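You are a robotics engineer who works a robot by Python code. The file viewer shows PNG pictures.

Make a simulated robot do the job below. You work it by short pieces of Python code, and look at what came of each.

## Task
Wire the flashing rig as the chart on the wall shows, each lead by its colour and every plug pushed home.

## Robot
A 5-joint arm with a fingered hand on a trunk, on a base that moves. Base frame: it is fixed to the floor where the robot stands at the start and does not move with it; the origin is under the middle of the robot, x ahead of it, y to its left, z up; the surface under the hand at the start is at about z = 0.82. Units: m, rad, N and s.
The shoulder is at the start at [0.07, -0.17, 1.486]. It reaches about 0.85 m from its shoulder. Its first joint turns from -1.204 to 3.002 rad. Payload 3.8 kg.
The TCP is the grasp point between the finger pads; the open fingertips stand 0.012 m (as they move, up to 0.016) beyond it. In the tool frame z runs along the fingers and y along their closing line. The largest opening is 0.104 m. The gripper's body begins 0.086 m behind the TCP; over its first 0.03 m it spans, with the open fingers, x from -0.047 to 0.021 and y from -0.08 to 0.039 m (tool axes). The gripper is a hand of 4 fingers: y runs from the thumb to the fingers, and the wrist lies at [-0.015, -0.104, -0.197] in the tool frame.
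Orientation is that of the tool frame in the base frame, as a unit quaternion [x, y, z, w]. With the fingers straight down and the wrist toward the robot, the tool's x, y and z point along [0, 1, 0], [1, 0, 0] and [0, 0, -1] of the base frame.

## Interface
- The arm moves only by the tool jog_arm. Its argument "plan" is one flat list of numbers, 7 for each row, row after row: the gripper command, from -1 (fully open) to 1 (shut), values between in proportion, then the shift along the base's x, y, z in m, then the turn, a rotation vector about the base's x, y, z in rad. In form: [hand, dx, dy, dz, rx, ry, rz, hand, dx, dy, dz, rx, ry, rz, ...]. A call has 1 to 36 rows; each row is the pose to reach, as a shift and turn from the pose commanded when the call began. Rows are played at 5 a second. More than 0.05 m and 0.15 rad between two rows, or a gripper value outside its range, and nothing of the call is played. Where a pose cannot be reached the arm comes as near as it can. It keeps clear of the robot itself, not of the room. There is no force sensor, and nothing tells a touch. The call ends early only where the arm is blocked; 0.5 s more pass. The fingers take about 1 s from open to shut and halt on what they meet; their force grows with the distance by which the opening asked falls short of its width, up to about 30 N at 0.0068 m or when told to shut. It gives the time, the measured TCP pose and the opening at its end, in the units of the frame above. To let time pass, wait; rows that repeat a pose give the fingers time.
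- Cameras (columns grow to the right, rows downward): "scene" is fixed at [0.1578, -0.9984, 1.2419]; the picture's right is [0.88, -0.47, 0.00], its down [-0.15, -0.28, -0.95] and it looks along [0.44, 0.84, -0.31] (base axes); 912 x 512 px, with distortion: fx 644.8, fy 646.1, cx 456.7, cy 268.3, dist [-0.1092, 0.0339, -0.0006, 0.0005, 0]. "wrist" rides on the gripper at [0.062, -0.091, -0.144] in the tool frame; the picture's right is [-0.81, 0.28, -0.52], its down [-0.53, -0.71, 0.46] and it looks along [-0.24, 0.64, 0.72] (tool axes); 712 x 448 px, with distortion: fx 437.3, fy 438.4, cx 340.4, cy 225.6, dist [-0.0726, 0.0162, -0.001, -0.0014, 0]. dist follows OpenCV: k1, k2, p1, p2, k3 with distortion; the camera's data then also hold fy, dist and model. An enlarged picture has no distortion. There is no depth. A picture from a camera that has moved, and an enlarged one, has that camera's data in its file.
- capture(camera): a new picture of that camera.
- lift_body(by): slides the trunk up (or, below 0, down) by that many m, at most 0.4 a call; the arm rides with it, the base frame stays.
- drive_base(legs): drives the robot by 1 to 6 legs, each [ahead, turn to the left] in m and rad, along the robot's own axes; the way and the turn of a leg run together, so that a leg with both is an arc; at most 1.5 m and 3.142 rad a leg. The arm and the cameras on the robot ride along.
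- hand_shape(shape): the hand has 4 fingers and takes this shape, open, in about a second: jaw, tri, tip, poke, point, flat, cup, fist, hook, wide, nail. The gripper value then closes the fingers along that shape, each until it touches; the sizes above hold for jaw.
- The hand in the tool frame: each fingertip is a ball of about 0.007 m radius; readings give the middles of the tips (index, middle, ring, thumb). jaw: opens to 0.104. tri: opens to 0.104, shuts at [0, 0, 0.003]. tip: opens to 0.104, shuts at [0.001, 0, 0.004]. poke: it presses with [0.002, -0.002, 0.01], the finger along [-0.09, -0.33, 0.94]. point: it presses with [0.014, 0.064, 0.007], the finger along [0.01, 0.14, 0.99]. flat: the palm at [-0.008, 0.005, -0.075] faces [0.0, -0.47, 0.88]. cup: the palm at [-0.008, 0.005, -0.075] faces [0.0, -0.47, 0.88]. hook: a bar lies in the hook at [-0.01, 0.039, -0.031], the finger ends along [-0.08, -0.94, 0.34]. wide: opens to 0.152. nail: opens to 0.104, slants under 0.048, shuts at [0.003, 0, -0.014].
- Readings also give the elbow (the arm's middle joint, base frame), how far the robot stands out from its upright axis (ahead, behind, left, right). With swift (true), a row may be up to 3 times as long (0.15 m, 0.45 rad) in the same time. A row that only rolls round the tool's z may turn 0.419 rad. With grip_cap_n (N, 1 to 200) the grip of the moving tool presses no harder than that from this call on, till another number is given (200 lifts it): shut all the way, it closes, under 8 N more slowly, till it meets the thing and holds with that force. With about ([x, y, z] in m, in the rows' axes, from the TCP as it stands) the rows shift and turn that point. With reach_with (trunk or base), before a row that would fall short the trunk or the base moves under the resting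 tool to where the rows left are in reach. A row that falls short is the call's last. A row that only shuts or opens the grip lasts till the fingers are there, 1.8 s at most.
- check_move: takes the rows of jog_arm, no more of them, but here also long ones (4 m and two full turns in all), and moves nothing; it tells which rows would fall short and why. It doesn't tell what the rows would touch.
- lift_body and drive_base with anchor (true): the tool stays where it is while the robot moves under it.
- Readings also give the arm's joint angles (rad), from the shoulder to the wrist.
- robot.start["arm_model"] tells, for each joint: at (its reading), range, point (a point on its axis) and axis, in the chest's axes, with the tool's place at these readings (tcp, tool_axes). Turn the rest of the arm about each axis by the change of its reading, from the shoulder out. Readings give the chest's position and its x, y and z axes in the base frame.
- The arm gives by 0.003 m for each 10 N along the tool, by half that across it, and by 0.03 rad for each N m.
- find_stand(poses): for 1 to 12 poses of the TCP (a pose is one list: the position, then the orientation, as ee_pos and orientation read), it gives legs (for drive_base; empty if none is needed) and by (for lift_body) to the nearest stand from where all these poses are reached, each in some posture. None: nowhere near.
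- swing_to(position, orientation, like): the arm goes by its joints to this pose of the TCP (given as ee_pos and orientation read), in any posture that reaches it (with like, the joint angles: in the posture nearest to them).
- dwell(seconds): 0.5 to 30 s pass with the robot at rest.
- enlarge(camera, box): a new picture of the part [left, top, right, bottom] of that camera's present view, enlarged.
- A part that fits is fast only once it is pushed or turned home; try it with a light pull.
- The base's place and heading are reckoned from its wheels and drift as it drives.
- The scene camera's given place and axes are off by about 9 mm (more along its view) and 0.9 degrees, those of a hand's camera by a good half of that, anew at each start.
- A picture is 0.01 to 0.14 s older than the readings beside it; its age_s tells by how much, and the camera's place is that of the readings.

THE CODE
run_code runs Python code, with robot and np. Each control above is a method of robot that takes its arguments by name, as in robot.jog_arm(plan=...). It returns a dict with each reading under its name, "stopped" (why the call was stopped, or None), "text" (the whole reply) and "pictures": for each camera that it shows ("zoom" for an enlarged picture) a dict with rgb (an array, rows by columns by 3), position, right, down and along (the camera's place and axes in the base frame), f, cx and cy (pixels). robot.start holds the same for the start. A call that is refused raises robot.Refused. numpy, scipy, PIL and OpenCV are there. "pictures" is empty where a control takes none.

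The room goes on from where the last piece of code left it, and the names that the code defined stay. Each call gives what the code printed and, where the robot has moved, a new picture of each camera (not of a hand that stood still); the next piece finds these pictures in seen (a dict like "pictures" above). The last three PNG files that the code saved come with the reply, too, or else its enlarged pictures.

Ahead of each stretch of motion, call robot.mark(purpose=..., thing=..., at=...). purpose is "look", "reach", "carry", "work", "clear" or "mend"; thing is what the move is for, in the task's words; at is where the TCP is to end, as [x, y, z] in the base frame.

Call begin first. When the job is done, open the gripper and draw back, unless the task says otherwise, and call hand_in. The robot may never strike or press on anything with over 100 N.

Request:
begin()

```text
The code runs in /workdir/runs/start0.
t: 0.0
ee_pos: [0.3732, -0.3302, 1.1022]
orientation: [0.707, 0.707, 0.0, -0.001]
finger_gap: 0.1037
shape: jaw
fingertips: [[0.0058, 0.0576, 0.0031], [-0.0112, 0.0588, 0.0039], [-0.0283, 0.0584, 0.0002], [0.0003, -0.059, 0.0018]]
joint angles: [-0.925, 1.827, 0.0, 2.258, 0.0, -0.688, 1.827]
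elbow: [0.1558, -0.5002, 1.5141]
trunk travel left (down, up): [-0.938, 0.002]
robot x, y, heading: [-0.0019, 0.0005, -0.002]
stands out: [0.448, 0.272, 0.309, 0.574]
chest position: [0.0006, -0.0015, 1.4859]
chest axes: [[1.0, 0.0, 0.0], [0.0, 1.0, 0.0003], [0.0, -0.0003, 1.0]]
at 0 s; pictures: scene, wrist
```

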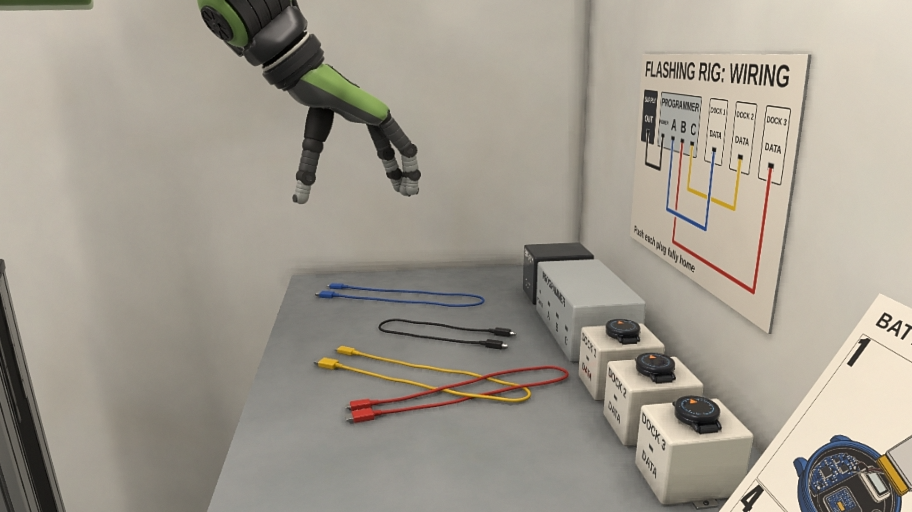

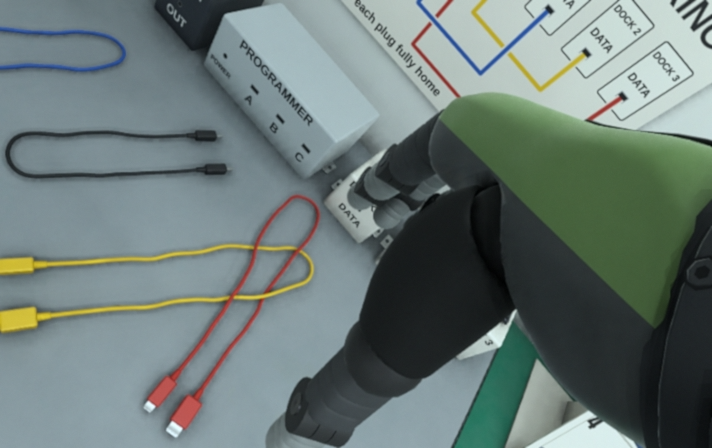

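```python
import numpy as np, cv2
from PIL import Image
print(robot.start.keys())
for k,v in robot.start.items():
    if k!='pictures': print(k,v)
for c,p in robot.start['pictures'].items():
    print(c,{k:v for k,v in p.items() if k!='rgb'})
r1=robot.enlarge(camera='scene',box=[620,40,830,340])
r2=robot.enlarge(camera='scene',box=[500,230,720,400])
r3=robot.enlarge(camera='scene',box=[300,270,600,440])
print(r3['text'])
print({k:v for k,v in r3['pictures']['zoom'].items() if k!='rgb'})
```

```text
dict_keys(['stopped', 'text', 't', 'ee_pos', 'orientation', 'finger_gap', 'shape', 'fingertips', 'joint angles', 'elbow', 'trunk travel left (down, up)', 'robot x, y, heading', 'stands out', 'chest position', 'chest axes', 'pictures', 'arm_model'])
stopped None
text t: 0.0
ee_pos: [0.3732, -0.3302, 1.1022]
orientation: [0.707, 0.707, 0.0, -0.001]
finger_gap: 0.1037
shape: jaw
fingertips: [[0.0058, 0.0576, 0.0031], [-0.0112, 0.0588, 0.0039], [-0.0283, 0.0584, 0.0002], [0.0003, -0.059, 0.0018]]
joint angles: [-0.925, 1.827, 0.0, 2.258, 0.0, -0.688, 1.827]
elbow: [0.1558, -0.5002, 1.5141]
trunk travel left (down, up): [-0.938, 0.002]
robot x, y, heading: [-0.0019, 0.0005, -0.002]
stands out: [0.448, 0.272, 0.309, 0.574]
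chest position: [0.0006, -0.0015, 1.4859]
chest axes: [[1.0, 0.0, 0.0], [0.0, 1.0, 0.0003], [0.0, -0.0003, 1.0]]
t 0.0
ee_pos [0.3732, -0.3302, 1.1022]
orientation [0.707, 0.707, 0.0, -0.001]
finger_gap 0.1037
shape jaw
fingertips [[0.0058, 0.0576, 0.0031], [-0.0112, 0.0588, 0.0039], [-0.0283, 0.0584, 0.0002], [0.0003, -0.059, 0.0018]]
joint angles [-0.925, 1.827, 0.0, 2.258, 0.0, -0.688, 1.827]
elbow [0.1558, -0.5002, 1.5141]
trunk travel left (down, up) [-0.938, 0.002]
robot x, y, heading [-0.0019, 0.0005, -0.002]
stands out [0.448, 0.272, 0.309, 0.574]
chest position [0.0006, -0.0015, 1.4859]
chest axes [[1.0, 0.0, 0.0], [0.0, 1.0, 0.0003], [0.0, -0.0003, 1.0]]
arm_model {'at': [-0.92502, 1.82701, 0.0, 2.25846, 0.0, -0.68766, 1.82701], 'range': [[-1.15192, 2.96706], [-0.40143, 2.56563], [0.0, 0.0], [0.03491, 2.51327], [0.0, 0.0], [-2.00713, 2.00713], [-3.00197, 3.00197]], 'point': [[0.07, -0.1, 0.0001], [0.07, -0.1692, 0.0001], [0.0906, -0.2677, 0.0157], [0.1565, -0.4976, 0.0283], [0.203, -0.4641, -0.048], [0.2679, -0.3458, -0.1856], [0.301, -0.3458, -0.2296]], 'axis': [[0.0, -1.0, 0.0003], [-0.6019, 0.0002, 0.7986], [0.0, 0.0, 0.0], [0.7725, 0.2536, 0.5821], [0.0, 0.0, 0.0], [0.7725, 0.2536, 0.5821], [0.6018, -0.0002, -0.7986]], 'slides': [False, False, False, False, False, False, False], 'tcp': [0.3723, -0.3308, -0.3829], 'tool_axes': [[0.0, 1.0, -0.0002], [1.0, 0.0, 0.0], [0.0, -0.0002, -1.0]]}
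scene {'position': array([ 0.1578, -0.9984,  1.2419]), 'right': array([ 0.8847, -0.4662,  0.    ]), 'down': array([-0.1462, -0.2774, -0.9496]), 'along': array([ 0.4426,  0.8401, -0.3136]), 'f': 644.8, 'cx': 456.7, 'cy': 268.3, 'fy': 646.1, 'dist': array([-0.1092,  0.0339, -0.0006,  0.0005,  0.    ]), 'model': 'radial', 'age_s': 0.043}
wrist {'position': array([ 0.2829, -0.2694,  1.2463]), 'right': array([ 0.2754, -0.8104,  0.5171]), 'down': array([-0.713 , -0.533 , -0.4556]), 'along': array([ 0.6448, -0.2432, -0.7246]), 'f': 437.3, 'cx': 340.4, 'cy': 225.6, 'fy': 438.4, 'dist': array([-0.0726,  0.0162, -0.001 , -0.0014,  0.    ]), 'model': 'radial', 'age_s': 0.042}
2.98 times; it has an f, cx and cy of its own
{'position': array([ 0.1578, -0.9984,  1.2419]), 'right': array([ 0.8847, -0.4662,  0.    ]), 'down': array([-0.1462, -0.2774, -0.9496]), 'along': array([ 0.4426,  0.8401, -0.3136]), 'f': 1923.6, 'cx': 476.6, 'cy': -5.2, 'age_s': 0.043}
at 0 s; pictures: 002_zoom.png, 003_zoom.png, 004_zoom.png
```

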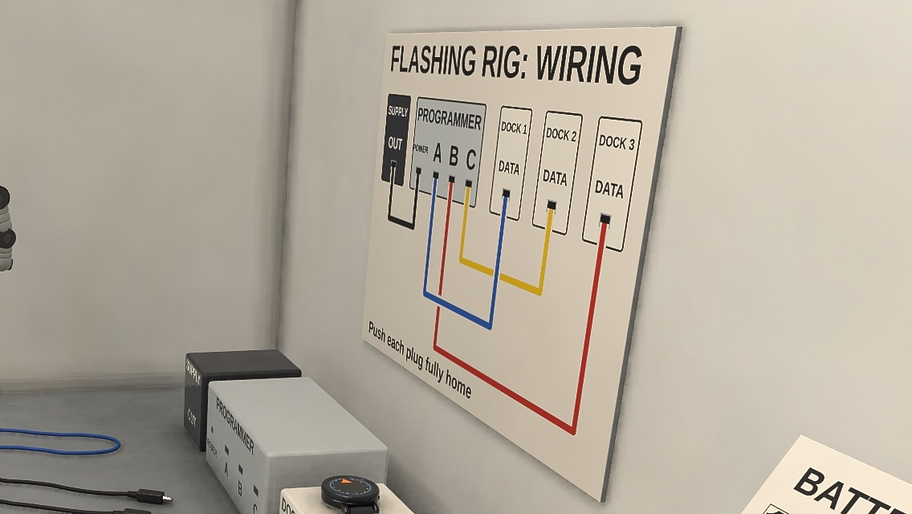

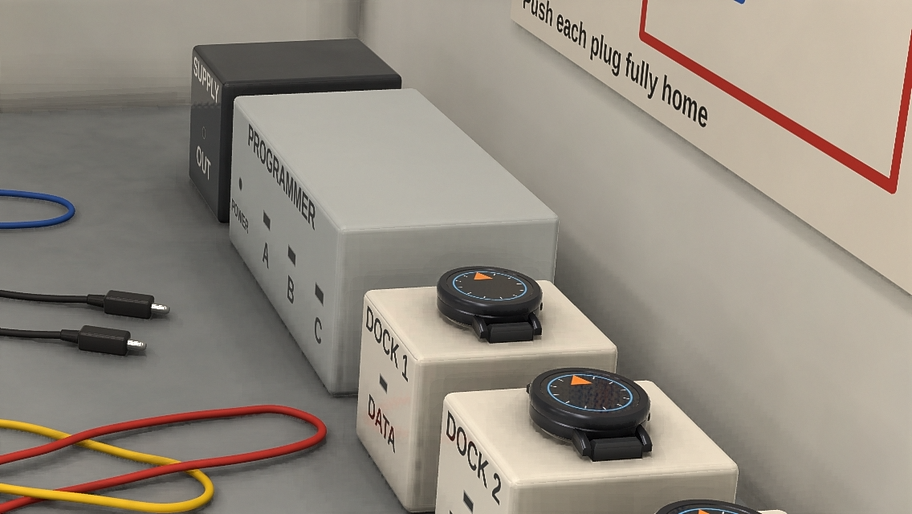

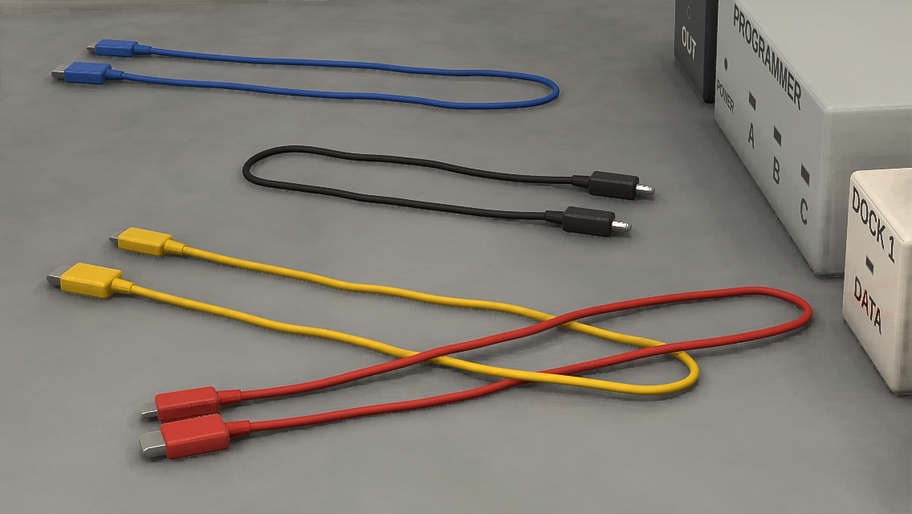

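```python
Z={}
def zoom(cam,box,name=None):
    r=robot.enlarge(camera=cam,box=box)
    p=r['pictures']['zoom']
    if name: Z[name]=p
    return p
zoom('scene',[300,335,400,435],'s_yr')
zoom('scene',[300,270,380,310],'s_b')
zoom('scene',[460,315,540,360],'s_k')
```

```text
at 0 s; pictures: 005_zoom.png, 006_zoom.png, 007_zoom.png
```

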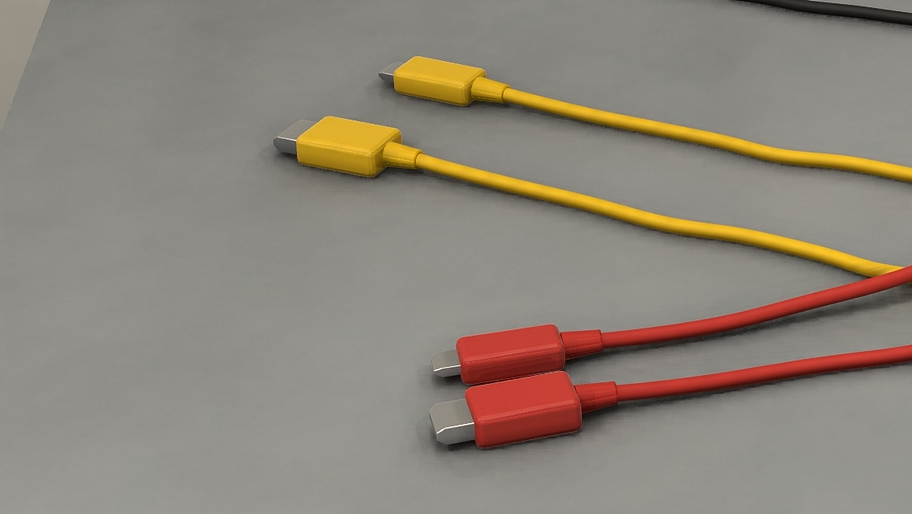

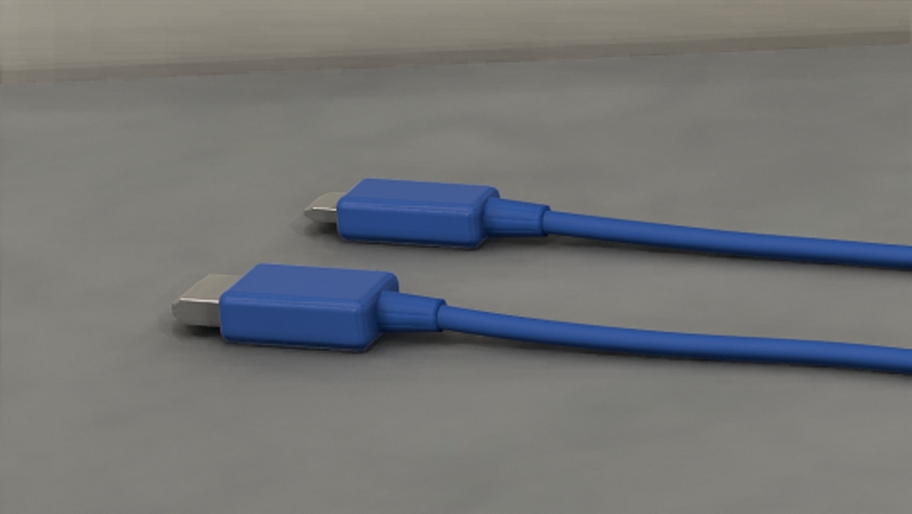

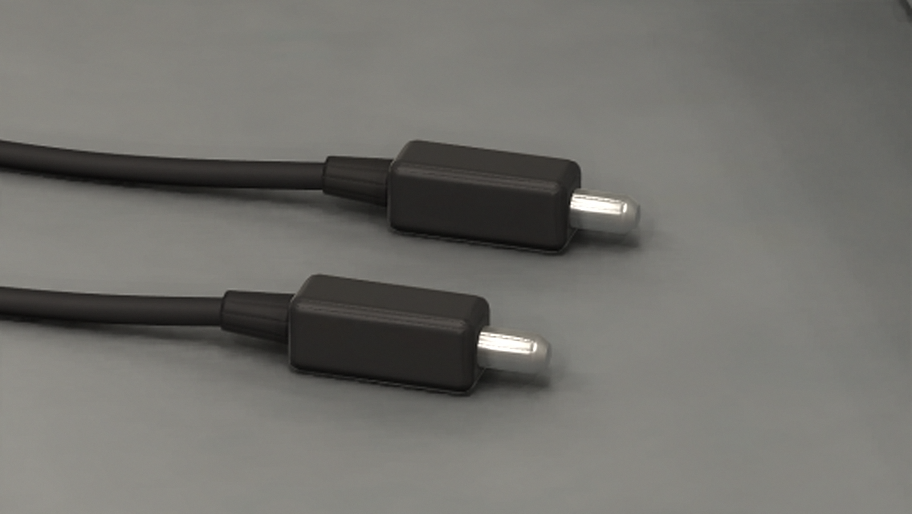

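```python
zoom('wrist',[195,35,335,175],'w_prog')
zoom('wrist',[120,360,240,448],'w_red')
zoom('wrist',[0,240,120,345],'w_y')
```

```text
at 0 s; pictures: 008_zoom.png, 009_zoom.png, 010_zoom.png
```

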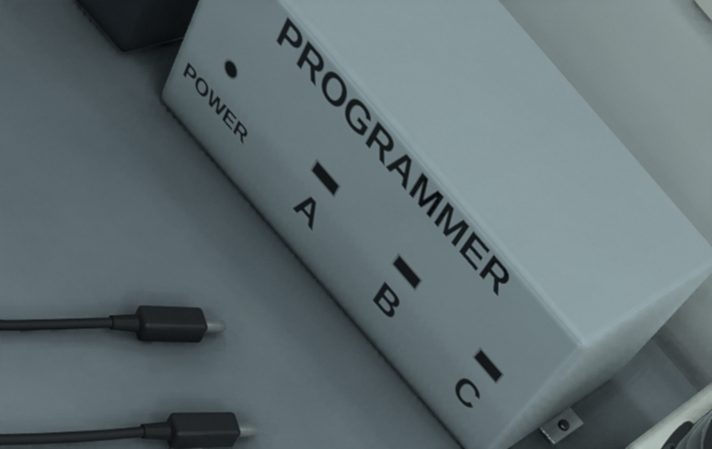

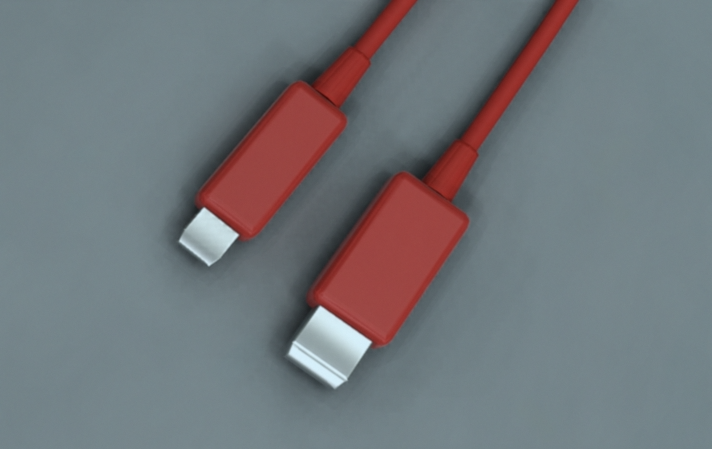

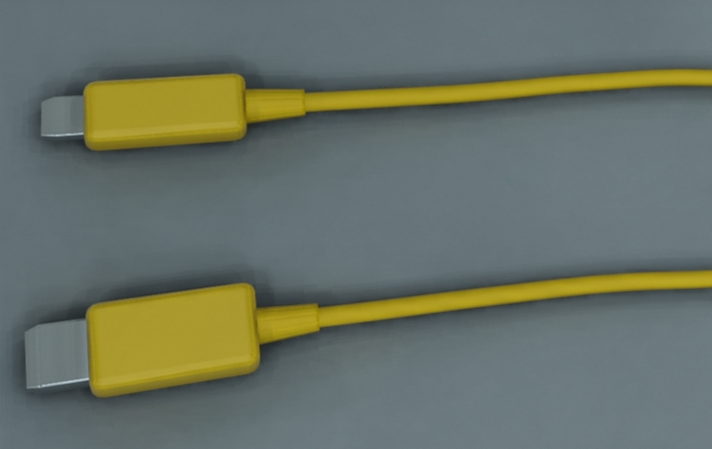

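```python
zoom('scene',[510,240,600,360],'s_prog')
zoom('scene',[570,320,760,512],'s_dock')
zoom('wrist',[300,140,440,280],'w_dock')
```

```text
at 0 s; pictures: 011_zoom.png, 012_zoom.png, 013_zoom.png
```

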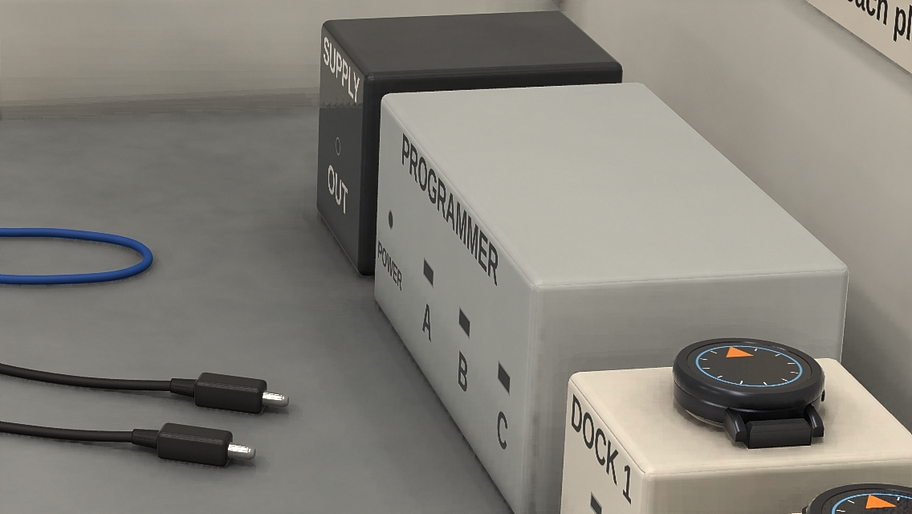

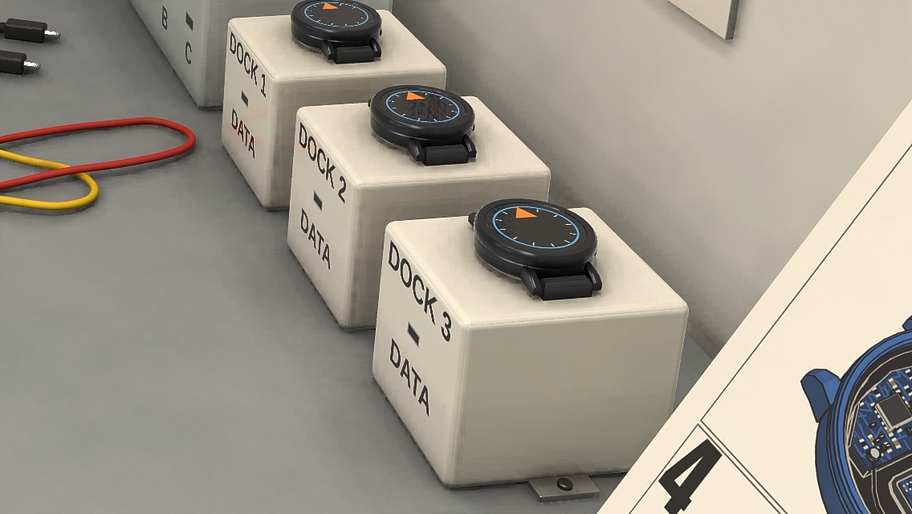

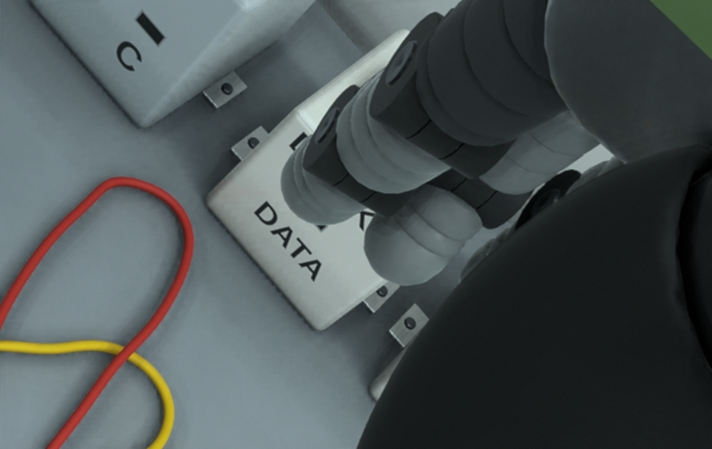

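```python
zoom('wrist',[140,0,260,75],'w_sup')
zoom('wrist',[150,110,270,190],'w_k')
zoom('wrist',[200,160,380,320],'w_cross')
```

```text
at 0 s; pictures: 014_zoom.png, 015_zoom.png, 016_zoom.png
```

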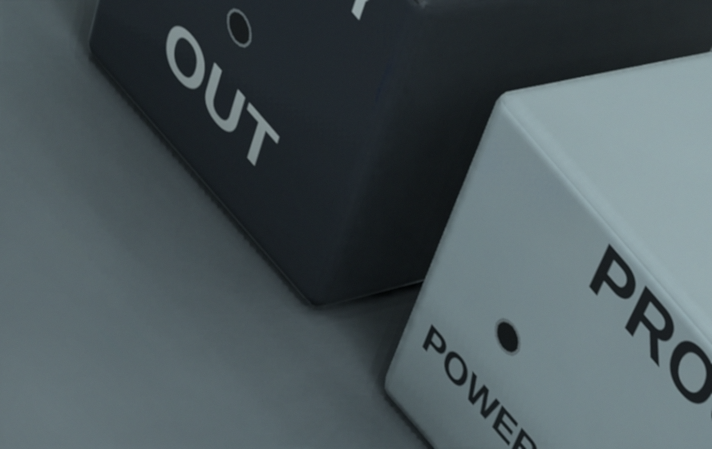

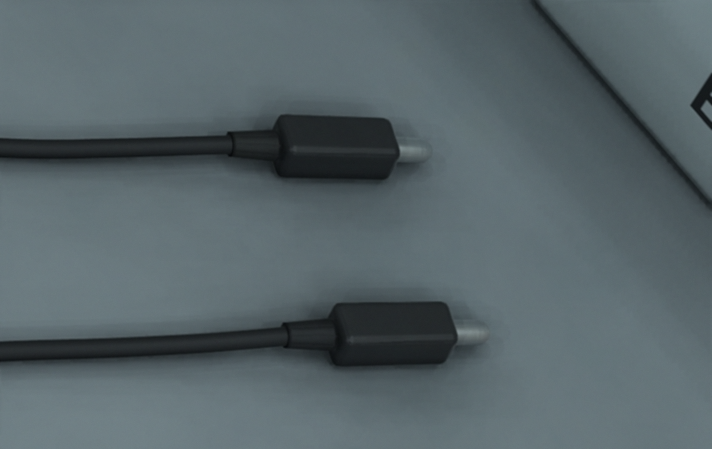

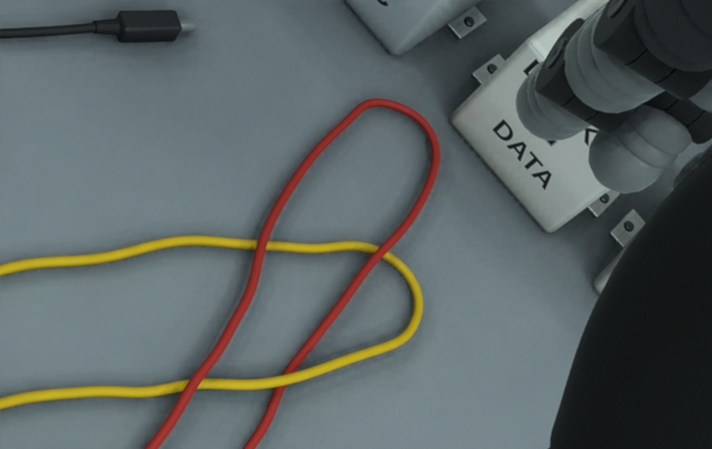

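```python
from scipy.spatial.transform import Rotation as Rot
from scipy.optimize import least_squares
np.set_printoptions(precision=4,suppress=True,linewidth=150)
def Rcam(p): return np.array([p['right'],p['down'],p['along']]).T
def ray(p,u,v):
    fy=p.get('fy',p['f'])
    if 'dist' in p and p['dist'] is not None:
        K=np.array([[p['f'],0,p['cx']],[0,fy,p['cy']],[0,0,1]])
        x,y=cv2.undistortPoints(np.array([[[u,v]]],float),K,np.array(p['dist'],float))[0,0]
    else:
        x,y=(u-p['cx'])/p['f'],(v-p['cy'])/fy
    d=Rcam(p)@np.array([x,y,1.]); return np.array(p['position'],float),d/np.linalg.norm(d)
def onz(p,u,v,z):
    o,d=ray(p,u,v); return o+d*(z-o[2])/d[2]
def tri(rs):
    A=np.zeros((3,3));b=np.zeros(3)
    for o,d in rs:
        M=np.eye(3)-np.outer(d,d);A+=M;b+=M@o
    X=np.linalg.solve(A,b)
    return X,[float(np.linalg.norm(np.cross(X-o,d))) for o,d in rs]
for n,a,b in [('OUT',('s_prog',338,146),('w_sup',239,28)),('POWER',('s_prog',390.5,219),('w_prog',231,69)),('A',('s_prog',428,272),('w_prog',325,177.5)),('B',('s_prog',464,322),('w_prog',406.5,272)),('C',('s_prog',504,376),('w_prog',488,365)),
  ('k1tip',('s_k',640,215),('w_k',431,151)),('k2tip',('s_k',551,353),('w_k',489,333)),
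  ('yC relief',('s_yr',506,94),('w_y',304,102)),('yA relief',('s_yr',417,158),('w_y',318,316)),('rC relief',('s_yr',602,339),('w_red',362,54)),('rA relief',('s_yr',616,392),('w_red',467,148)),
  ('prog corner top',('s_prog',535,285),('w_prog',583,346))]:
    print(n,*tri([ray(Z[a[0]],*a[1:]),ray(Z[b[0]],*b[1:])]))
```

```text
OUT [ 0.787  -0.0819  0.8669] [0.00118313948472613, 0.0011831394847260654]
POWER [ 0.7532 -0.1687  0.8678] [0.0007078665136148483, 0.0007078665136148671]
A [ 0.7323 -0.2228  0.8679] [0.0004649235797275355, 0.0004649235797274405]
B [ 0.714  -0.2698  0.8682] [7.99637680292221e-05, 7.996376802927922e-05]
C [ 0.6962 -0.3163  0.8687] [0.00025294236235531056, 0.0002529423623553865]
k1tip [ 0.6716 -0.2231  0.8282] [0.0001454821912846945, 0.00014548219128475662]
k2tip [ 0.6362 -0.256   0.8285] [0.0005264187960675337, 0.0005264187960675196]
yC relief [ 0.4305 -0.1687  0.8246] [0.0013740485766539129, 0.0013740485766538196]
yA relief [ 0.3938 -0.1986  0.826 ] [0.0013552403884286484, 0.0013552403884286167]
rC relief [ 0.4031 -0.3166  0.8265] [0.0015803323520966375, 0.0015803323520967093]
rA relief [ 0.3965 -0.3424  0.8269] [0.0017480857559935374, 0.0017480857559935433]
prog corner top [ 0.6887 -0.3392  0.9112] [0.00016136803600295442, 0.0001613680360030214]
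at 0 s; pictures: none, as the robot has not moved
```

```python
S0=robot.start['pictures']['scene'];W0=robot.start['pictures']['wrist']
ZT=0.821
for n,uv in [('edge far',(291,275)),('edge near',(207,511)),('corner far right',(578,262))]:
    print(n,onz(S0,*uv,ZT))
for n,uv in [('d1',(245,99)),('d2',(318,200)),('d3',(413.5,334))]:
    print(n,onz(Z['s_dock'],*uv,0.8685))
for n,uv in [('d1 bl',(222,146)),('d1 br',(268,208)),('d2 bl',(288,246)),('d2 br',(343,329)),('d3 bl',(373,375)),('d3 br',(447,487)),('d3 back',(630,470)),('prog br',(200,107))]:
    print(n,onz(Z['s_dock'],*uv,ZT))
print('prog bl',onz(Z['s_prog'],375,300,ZT),'sup',onz(Z['s_prog'],317,210,ZT),onz(Z['s_prog'],362,275,ZT))
print(tri([ray(Z['s_dock'],222,146),ray(Z['w_dock'],207,200)]),tri([ray(Z['s_dock'],268,208),ray(Z['w_dock'],320,329)]))
# top-down rectified view
def proj(p,X):
    X=np.atleast_2d(X);c=(X-np.array(p['position']))@Rcam(p)
    x=c[:,0]/c[:,2];y=c[:,1]/c[:,2]
    if 'dist' in p and p['dist'] is not None:
        k1,k2,p1,p2,k3=p['dist'];r2=x*x+y*y;f=1+k1*r2+k2*r2*r2+k3*r2**3
        x,y=x*f+2*p1*x*y+p2*(r2+2*x*x),y*f+p1*(r2+2*y*y)+2*p2*x*y
    return np.c_[p['f']*x+p['cx'],p.get('fy',p['f'])*y+p['cy']]
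def topview(p,z,xr=(0.2,0.95),yr=(-0.8,0.2),res=0.001,grid=0.1):
    xs=np.arange(xr[1],xr[0],-res);ys=np.arange(yr[1],yr[0],-res)
    X,Y=np.meshgrid(xs,ys,indexing='ij')
    uv=proj(p,np.c_[X.ravel(),Y.ravel(),np.full(X.size,z)]).reshape(*X.shape,2).astype(np.float32)
    im=cv2.remap(np.ascontiguousarray(p['rgb']),uv[...,0],uv[...,1],cv2.INTER_CUBIC)
    if grid:
        for gx in np.arange(np.ceil(xr[0]/grid)*grid,xr[1],grid):
            r=int(round((xr[1]-gx)/res));cv2.line(im,(0,r),(im.shape[1],r),(0,255,0),1);cv2.putText(im,'%.2f'%gx,(2,r-2),0,0.4,(0,255,0))
        for gy in np.arange(np.ceil(yr[0]/grid)*grid,yr[1],grid):
            c=int(round((yr[1]-gy)/res));cv2.line(im,(c,0),(c,im.shape[0]),(0,255,0),1);cv2.putText(im,'%.2f'%gy,(c+2,12),0,0.4,(0,255,0))
    return im
Image.fromarray(topview(S0,0.824)).save('top_s.png')
Image.fromarray(topview(W0,0.824)).save('top_w.png')
```

```text
edge far [0.4336 0.2477 0.821 ]
edge near [ 0.1775 -0.4314  0.821 ]
corner far right [1.0029 0.0455 0.821 ]
d1 [ 0.6615 -0.4089  0.8685]
d2 [ 0.6258 -0.5046  0.8685]
d3 [ 0.589  -0.6019  0.8685]
d1 bl [ 0.6785 -0.3731  0.821 ]
d1 br [ 0.6578 -0.4363  0.821 ]
d2 bl [ 0.6431 -0.469   0.821 ]
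d2 br [ 0.6191 -0.5341  0.821 ]
d3 bl [ 0.6073 -0.5657  0.821 ]
d3 br [ 0.5827 -0.6323  0.821 ]
d3 back [ 0.6526 -0.658   0.821 ]
prog br [ 0.6966 -0.3301  0.821 ]
prog bl [ 0.766  -0.1419  0.821 ] sup [ 0.8039 -0.0414  0.821 ] [ 0.777  -0.1163  0.821 ]
(array([ 0.6759, -0.377 ,  0.8241]), [0.0008541570636228905, 0.0008541570636225457]) (array([ 0.6505, -0.4439,  0.8263]), [0.0007080165768429247, 0.0007080165768430447])
at 0 s; pictures: top_s.png, top_w.png
```

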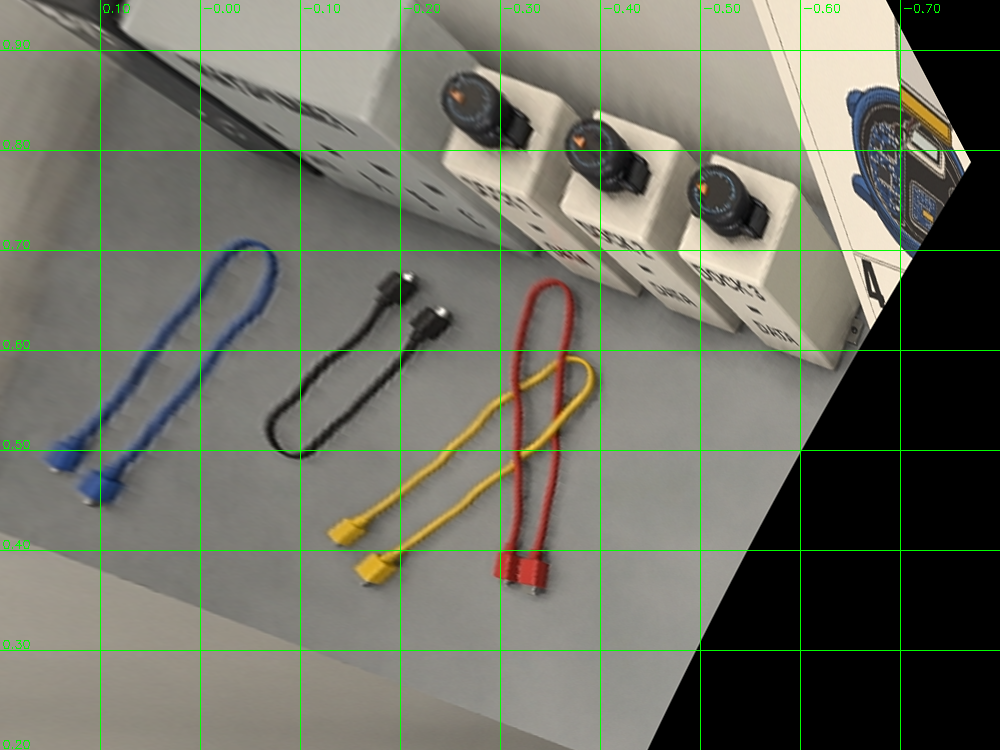

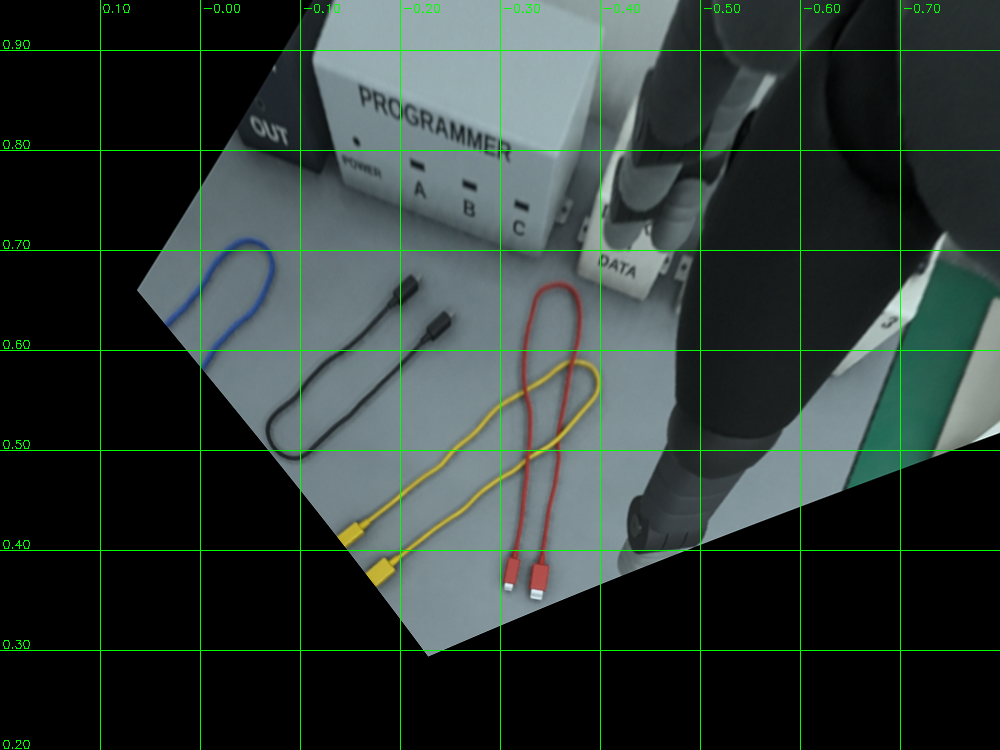

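```python
AM=robot.start['arm_model']
IDX=[0,1,3,5,6]
q0=np.array(AM['at'])[IDX];QR=np.array(AM['range'])[IDX]
PT=np.array(AM['point'])[IDX];AX=np.array(AM['axis'])[IDX];AX/=np.linalg.norm(AX,axis=1)[:,None]
TCP0=np.array(AM['tcp']);RT0=Rot.from_matrix(np.array(AM['tool_axes']).T).as_matrix()
def rodr(a,th):
    K=np.array([[0,-a[2],a[1]],[a[2],0,-a[0]],[-a[1],a[0],0]]);return np.eye(3)+np.sin(th)*K+(1-np.cos(th))*K@K
def fk(q,h=1.4859,base=(0,0,0),full=False):
    R=np.eye(3);t=np.zeros(3);pts=[];axs=[]
    for i in range(5):
        pts.append(R@PT[i]+t);axs.append(R@AX[i])
        Ri=rodr(AX[i],q[i]-q0[i]);t=t+R@(PT[i]-Ri@PT[i]);R=R@Ri
    B=rodr(np.array([0,0,1.]),base[2]);o=np.array([base[0],base[1],h])
    p=B@(R@TCP0+t)+o;Rt=B@R@RT0
    if full: return p,Rt,np.array(pts)@B.T+o,np.array(axs)@B.T
    return p,Rt
def rotvec(M): return Rot.from_matrix(M).as_rotvec()
LO=np.r_[QR[:,0],0.9];HI=np.r_[QR[:,1],1.487]
def ik6(p,R,x0,base=(0,0,0),it=60):
    x=np.array(x0,float)
    for k in range(it):
        pp,RR,pts,axs=fk(x[:5],x[5],base,True)
        e=np.r_[p-pp,0.25*rotvec(R@RR.T)]
        if np.linalg.norm(e)<1e-5: break
        J=np.zeros((6,6));J[:3,:5]=np.cross(axs,pp-pts).T;J[3:,:5]=0.25*axs.T;J[2,5]=1
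        dx=J.T@np.linalg.solve(J@J.T+(1e-6+0.02*e@e)*np.eye(6),e)
        m=np.abs(dx).max()
        if m>0.4: dx*=0.4/m
        x=np.clip(x+dx,LO,HI)
    return x,np.linalg.norm(e)
rng=np.random.default_rng(0)
def ikall(p,R,base=(0,0,0),n=14):
    out=[]
    for k in range(n):
        x,e=ik6(p,R,LO+(HI-LO)*rng.random(6),base,40)
        if e<2e-4 and not any(np.abs(x-y).max()<0.03 for y in out): out.append(x)
    return out
def Rz(a): return rodr(np.array([0,0,1.]),a)
D=np.deg2rad
RDOWN=np.array([[0,1,0],[1,0,0],[0,0,-1.]]).T
def Rgrasp(head,s,pitch=0,roll=0):
    # plug heading head; s=+1: tool +x along plug; pitch>0: fingers point forward along the plug (hand leans back)
    d=np.array([np.cos(head),np.sin(head),0]);z=np.array([0,0,-1.])*np.cos(pitch)+d*np.sin(pitch)
    y=np.cross(np.array([0,0,-1.]),s*d);x=np.cross(y,z)
    return rodr(d,roll)@np.array([x,y,z]).T
p,Rt,pts,axs=fk(q0,full=True);print(p,pts,axs,sep='\n')
HN=D(-21.1);nn=np.array([np.cos(HN),np.sin(HN),0]);tt=np.array([-nn[1],nn[0],0])
PORT={'OUT':[0.787,-0.0819,0.868],'POWER':[0.7532,-0.1687,0.868],'A':[0.7323,-0.2228,0.868],'B':[0.714,-0.2698,0.868],'C':[0.6962,-0.3163,0.868],'D1':[0.661,-0.409,0.868],'D2':[0.625,-0.504,0.868],'D3':[0.588,-0.601,0.868]}
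PORT={k:np.array(v) for k,v in PORT.items()}
import time;t0=time.time()
for k in ['OUT','B','D3']:
  for s in (1,-1):
    for pit in (0,20,40):
        sol=ikall(PORT[k]-0.02*nn,Rgrasp(HN,s,D(pit)))
        print(k,s,pit,sol)
print(time.time()-t0)
```

```text
[ 0.3723 -0.3308  1.103 ]
[[ 0.07   -0.1     1.486 ]
 [ 0.07   -0.1692  1.486 ]
 [ 0.1565 -0.4976  1.5142]
 [ 0.2679 -0.3458  1.3003]
 [ 0.301  -0.3458  1.2563]]
[[ 0.     -1.      0.0003]
 [-0.6019  0.0002  0.7986]
 [ 0.7725  0.2536  0.5821]
 [ 0.7725  0.2536  0.5821]
 [ 0.6018 -0.0002 -0.7986]]
OUT 1 0 []
OUT 1 20 []
OUT 1 40 []
OUT -1 0 []
OUT -1 20 []
OUT -1 40 []
B 1 0 []
B 1 20 []
B 1 40 []
B -1 0 []
B -1 20 []
B -1 40 []
D3 1 0 []
D3 1 20 []
D3 1 40 []
D3 -1 0 []
D3 -1 20 []
D3 -1 40 []
8.360236644744873
at 0 s; pictures: none, as the robot has not moved
```

```python
def quat(R): return Rot.from_matrix(R).as_quat()
def pose7(p,R): return [float(v) for v in np.r_[p,quat(R)]]
for k in ['OUT','B','D3']:
  for s in (1,-1):
    for pit in (0,30):
        r=robot.find_stand(poses=[pose7(PORT[k]-0.02*nn,Rgrasp(HN,s,D(pit)))])
        print(k,s,pit,r['text'])
p0=np.array(robot.start['ee_pos']);R0=Rot.from_quat(robot.start['orientation']).as_matrix()
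for s in (1,-1):
    r=robot.check_move(plan=[-1.]+list(map(float,np.r_[PORT['B']-0.02*nn-p0,rotvec(Rgrasp(HN,s,D(0))@R0.T)])))
    print(r)
```

```text
OUT 1 0 legs: None
by: None
OUT 1 30 legs: None
by: None
OUT -1 0 legs: [[0.075, 0.0], [0.0, 0.524]]
by: -0.5
OUT -1 30 legs: [[0.225, 0.0], [0.0, 0.524]]
by: -0.3
B 1 0 legs: None
by: None
B 1 30 legs: [[0.0, -1.571], [-0.075, 0.0], [0.0, 2.094]]
by: -0.3
B -1 0 legs: [[0.15, 0.0], [0.0, 0.262]]
by: -0.3
B -1 30 legs: [[0.0, 0.262]]
by: -0.5
D3 1 0 legs: [[0.0, 0.785], [0.1061, 0.0], [0.0, -0.524]]
by: -0.5
D3 1 30 legs: [[0.0, -0.321], [0.2372, 0.0], [0.0, 0.583]]
by: -0.1
D3 -1 0 legs: None
by: None
D3 -1 30 legs: [[0.0, -1.571], [0.225, 0.0], [0.0, 1.571]]
by: -0.5
{'stopped': None, 'text': "would fall short: row 1 (row 1: the arm can't take that pose from this posture; short by 0.403 m and 1.937 rad; no clear posture reaches the last pose from here; with reach_with the robot looks for a place from which the rows are in reach)\nfingertips at the last pose, as now bent (base frame): [[0.679, -0.32, 0.866], [0.663, -0.315, 0.865], [0.647, -0.308, 0.869], [0.716, -0.208, 0.867]]", 'would fall short': "row 1 (row 1: the arm can't take that pose from this posture; short by 0.403 m and 1.937 rad; no clear posture reaches the last pose from here; with reach_with the robot looks for a place from which the rows are in reach)", 'fingertips at the last pose, as now bent (base frame)': [[0.679, -0.32, 0.866], [0.663, -0.315, 0.865], [0.647, -0.308, 0.869], [0.716, -0.208, 0.867]], 'pictures': {}}
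{'stopped': None, 'text': "would fall short: row 1 (row 1: the arm can't take that pose from this posture; short by 0.403 m and 1.187 rad; no clear posture reaches the last pose from here; with reach_with the robot looks for a place from which the rows are in reach)\nfingertips at the last pose, as now bent (base frame): [[0.71, -0.207, 0.866], [0.726, -0.212, 0.865], [0.742, -0.219, 0.869], [0.673, -0.319, 0.867]]", 'would fall short': "row 1 (row 1: the arm can't take that pose from this posture; short by 0.403 m and 1.187 rad; no clear posture reaches the last pose from here; with reach_with the robot looks for a place from which the rows are in reach)", 'fingertips at the last pose, as now bent (base frame)': [[0.71, -0.207, 0.866], [0.726, -0.212, 0.865], [0.742, -0.219, 0.869], [0.673, -0.319, 0.867]], 'pictures': {}}
at 0 s; pictures: scene, wrist
```

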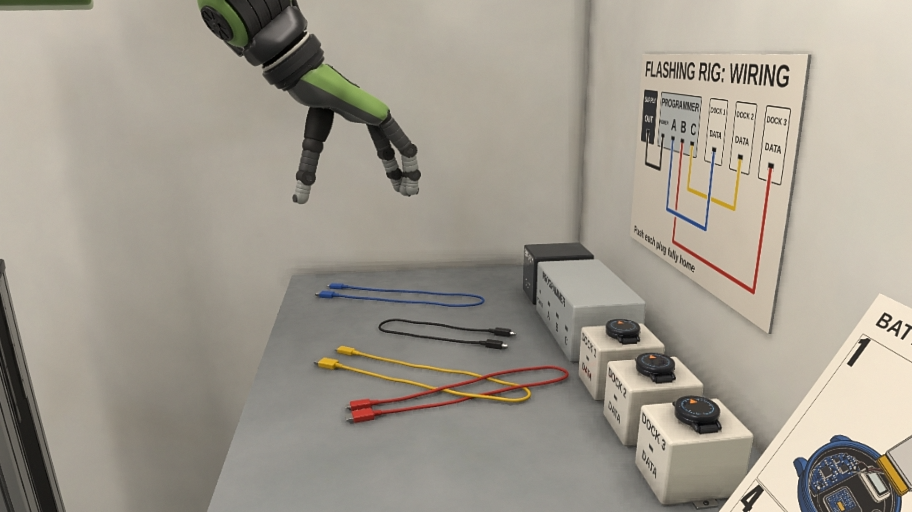

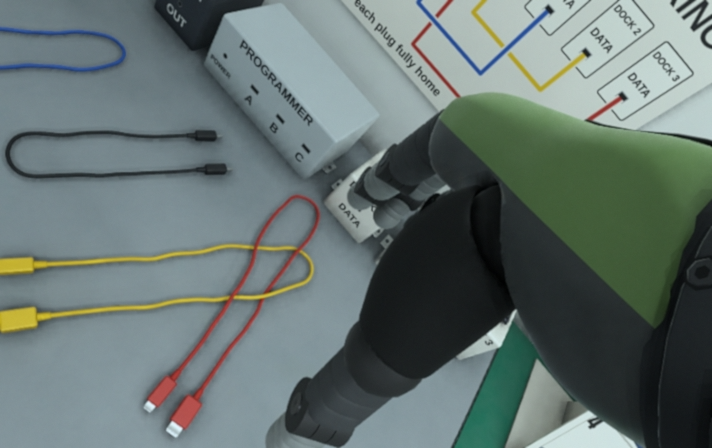

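```python
Sh=PT[1].copy();w_tool=RT0.T@(PT[3]-TCP0);a_tool=RT0.T@AX[4]
u0=AX[1];e0=AX[2]-u0*(u0@AX[2]);e0/=np.linalg.norm(e0);r0=np.cross(e0,u0)
Eu,Er=(PT[2]-Sh)@u0,(PT[2]-Sh)@r0;Lf=np.linalg.norm(PT[3]-PT[2])
print(w_tool,a_tool,Eu,Er,(PT[2]-Sh)@e0,Lf)
def ang(a,b,ax): return np.arctan2(np.sum(np.cross(a,b)*ax,-1),np.sum(a*b,-1))
def wrapto(q,lo,hi):
    m=(lo+hi)/2;return (q-m+np.pi)%(2*np.pi)-np.pi+m
f0=PT[3]-PT[2];up0=PT[2]-Sh
A4=ang(up0,f0,e0);A6=ang(f0,AX[4],e0)
e_t0=RT0.T@e0
HG=np.arange(0.95,1.4875,0.004)
def geom(W,a,h,se,su):
    Sx=np.c_[np.full(len(h),Sh[0]),np.full(len(h),Sh[1]),h]
    d=W-Sx;e=np.cross(d,a);e*=se/np.linalg.norm(e,axis=1)[:,None]
    u=np.cross(e,[0,1.,0]);u*=su/np.linalg.norm(u,axis=1)[:,None]
    r=np.cross(e,u);up=Eu*u+Er*r;f=d-up
    return np.linalg.norm(f,axis=1)-Lf,e,u,up,f
def ikc(p,R,base=(0,0,0),marg=0.0):
    B=Rz(base[2]);p=B.T@(np.array(p)-[base[0],base[1],0]);R=B.T@R
    W=p+R@w_tool;a=R@a_tool;out=[]
    for se in (1,-1):
        for su in (1,-1):
            g=geom(W,a,HG,se,su)[0]
            ii=np.where((g[:-1]*g[1:]<0)&(np.abs(g[:-1]-g[1:])<0.05))[0]
            for i in ii:
                h=HG[i]+0.004*g[i]/(g[i]-g[i+1])
                _,e,u,up,f=[v[0] for v in geom(W,a,np.array([h]),se,su)]
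                d1=ang(u0,u,AX[0]);e1=rodr(AX[0],d1)@e0;d2=ang(e1,e,u)
                d4=ang(up,f,e)-A4;d6=ang(f,a,e)-A6;d7=ang(e,R@e_t0,a)
                q=wrapto(q0+[d1,d2,d4,d6,d7],QR[:,0],QR[:,1])
                if np.all(q>QR[:,0]+marg)&np.all(q<QR[:,1]-marg): out.append(np.r_[q,h])
    return out
print(ikc(TCP0+[0,0,1.48],RT0))
t0=time.time()
def bn(n_,t_,psi): v=n_*nn+t_*tt;return (v[0],v[1],D(psi))
for k in PORT: print(k,PORT[k]@nn,PORT[k]@tt)
tB=PORT['B']@tt
for s in (1,-1):
  for pit in (0,20,35,50):
    print('s',s,'pitch',pit)
    for psi in (-40,-20,0,20,40,60):
        row=''
        for dt in np.arange(-0.4,0.41,0.1):
            sol=ikc(PORT['B']-0.02*nn,Rgrasp(HN,s,D(pit)),bn(0,tB+dt,psi))
            row+=' %10s'%('/'.join('%.2f'%x[5] for x in sol) or '-')
        print('%4d'%psi,row)
print(time.time()-t0)
```

```text
[-0.015  -0.1044 -0.1973] [-0.      0.6018  0.7986] -0.029608834778222005 0.339481022539931 -4.731087414355682e-05 0.2849673840986017
[array([-0.9252,  1.8267,  2.2583, -0.6877,  1.8267,  1.4802])]
OUT 0.7637181704926921 0.20690859348827273
POWER 0.763432063960411 0.11376033455096256
A 0.763409162401853 0.05576361502719453
B 0.763255962696189 0.005326857301799617
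C 0.7633892413538778 -0.044463425252122574
D1 0.7639209810407492 -0.14362010557627114
D2 0.7645343505584364 -0.2452105764770145
D3 0.7649347601575384 -0.3490269512555288
s 1 pitch 0
 -40           -          -          -          -          -          -          -          -          -
 -20           -          -          -          -          -          -          -          -          -
   0           -          -          -          -          -          -          -          -          -
  20           -          -          -          -          -          -          -       1.29  1.04/1.23
  40           -          -          -          -       1.33       1.37          -          -          -
  60           -          -       1.16          -          -          -          -          -          -
s 1 pitch 20
 -40           -          -          -          -          -          -          -          -          -
 -20           -          -          -          -          -          -          -          -          -
   0           -          -          -          -          -          -          -          -          -
  20           -          -          -          -          -          -       1.30       1.39       1.36
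  40           -          -          -          -       1.37       1.44          -          -          -
  60           -          -       1.33          -          -          -          -          -          -
s 1 pitch 35
 -40           -          -          -          -          -          -          -          -          -
 -20           -          -          -          -          -          -          -          -          -
   0           -          -          -          -          -          -          -          -  0.97/1.16
  20           -          -          -          -          -          -       1.25       1.35       1.38
  40           -          -          -          -       1.29       1.39       1.44       1.43          -
  60           -          -       1.30       1.42       1.46          -          -          -          -
s 1 pitch 50
 -40           -          -          -          -          -          -          -          -          -
 -20           -          -          -          -          -          -          -          -          -
   0           -          -          -          -          -          -          -          -       1.12
  20           -          -          -          -          -          -       1.17       1.26       1.29
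  40           -          -          -          -       1.19          -          -       1.36       1.35
  60           -          -       1.19          -       1.40       1.43       1.42       1.40          -
s -1 pitch 0
 -40           -          -          -          -          -          -          -          -          -
 -20           -          -          -          -          -          -          -          -          -
   0           -          -          -          -          -          -          -          -          -
  20           -          -          -          -          -          -          -          -          -
  40           -          -       1.00       1.14       1.19       1.17          -          -          -
  60           -       1.13       1.21       1.25       1.24          -          -          -          -
s -1 pitch 20
 -40           -          -          -          -          -          -          -          -          -
 -20           -          -          -          -          -          -          -          -          -
   0           -          -          -          -          -          -          -          -          -
  20           -          -          -          -       1.07       1.15       1.16  0.96/1.09          -
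  40           -       1.02       1.14       1.22       1.27       1.29       1.26          -          -
  60        1.13       1.22       1.30       1.35       1.36       1.32          -          -          -
s -1 pitch 35
 -40           -          -          -          -          -          -          -          -          -
 -20           -          -          -          -          -          -          -          -          -
   0           -          -          -          -          -          -          -          -          -
  20           -          -          -       0.97       1.10       1.18       1.21       1.19          -
  40           -       1.07       1.15       1.24       1.31       1.35       1.33       1.21          -
  60        1.16       1.24       1.34       1.41       1.43          -       1.26          -          -
s -1 pitch 50
 -40           -          -          -          -          -          -          -          -          -
 -20           -          -          -          -          -          -          -          -          -
   0           -          -          -          -          -          -          -          -          -
  20           -          -          -       0.96       1.09       1.20       1.25       1.24       1.14
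  40           -       1.06       1.12       1.27       1.39       1.41       1.37          -          -
  60        1.14       1.27       1.46          -          -          -       1.25          -          -
0.9526863098144531
at 0 s; pictures: none, as the robot has not moved
```

```python
zoom('wrist',[430,300,660,448],'w_poster')
zoom('scene',[660,280,912,512],'s_poster')
zoom('scene',[0,0,460,512],'s_left')
```

```text
at 0 s; pictures: 032_zoom.png, 033_zoom.png, 034_zoom.png
```

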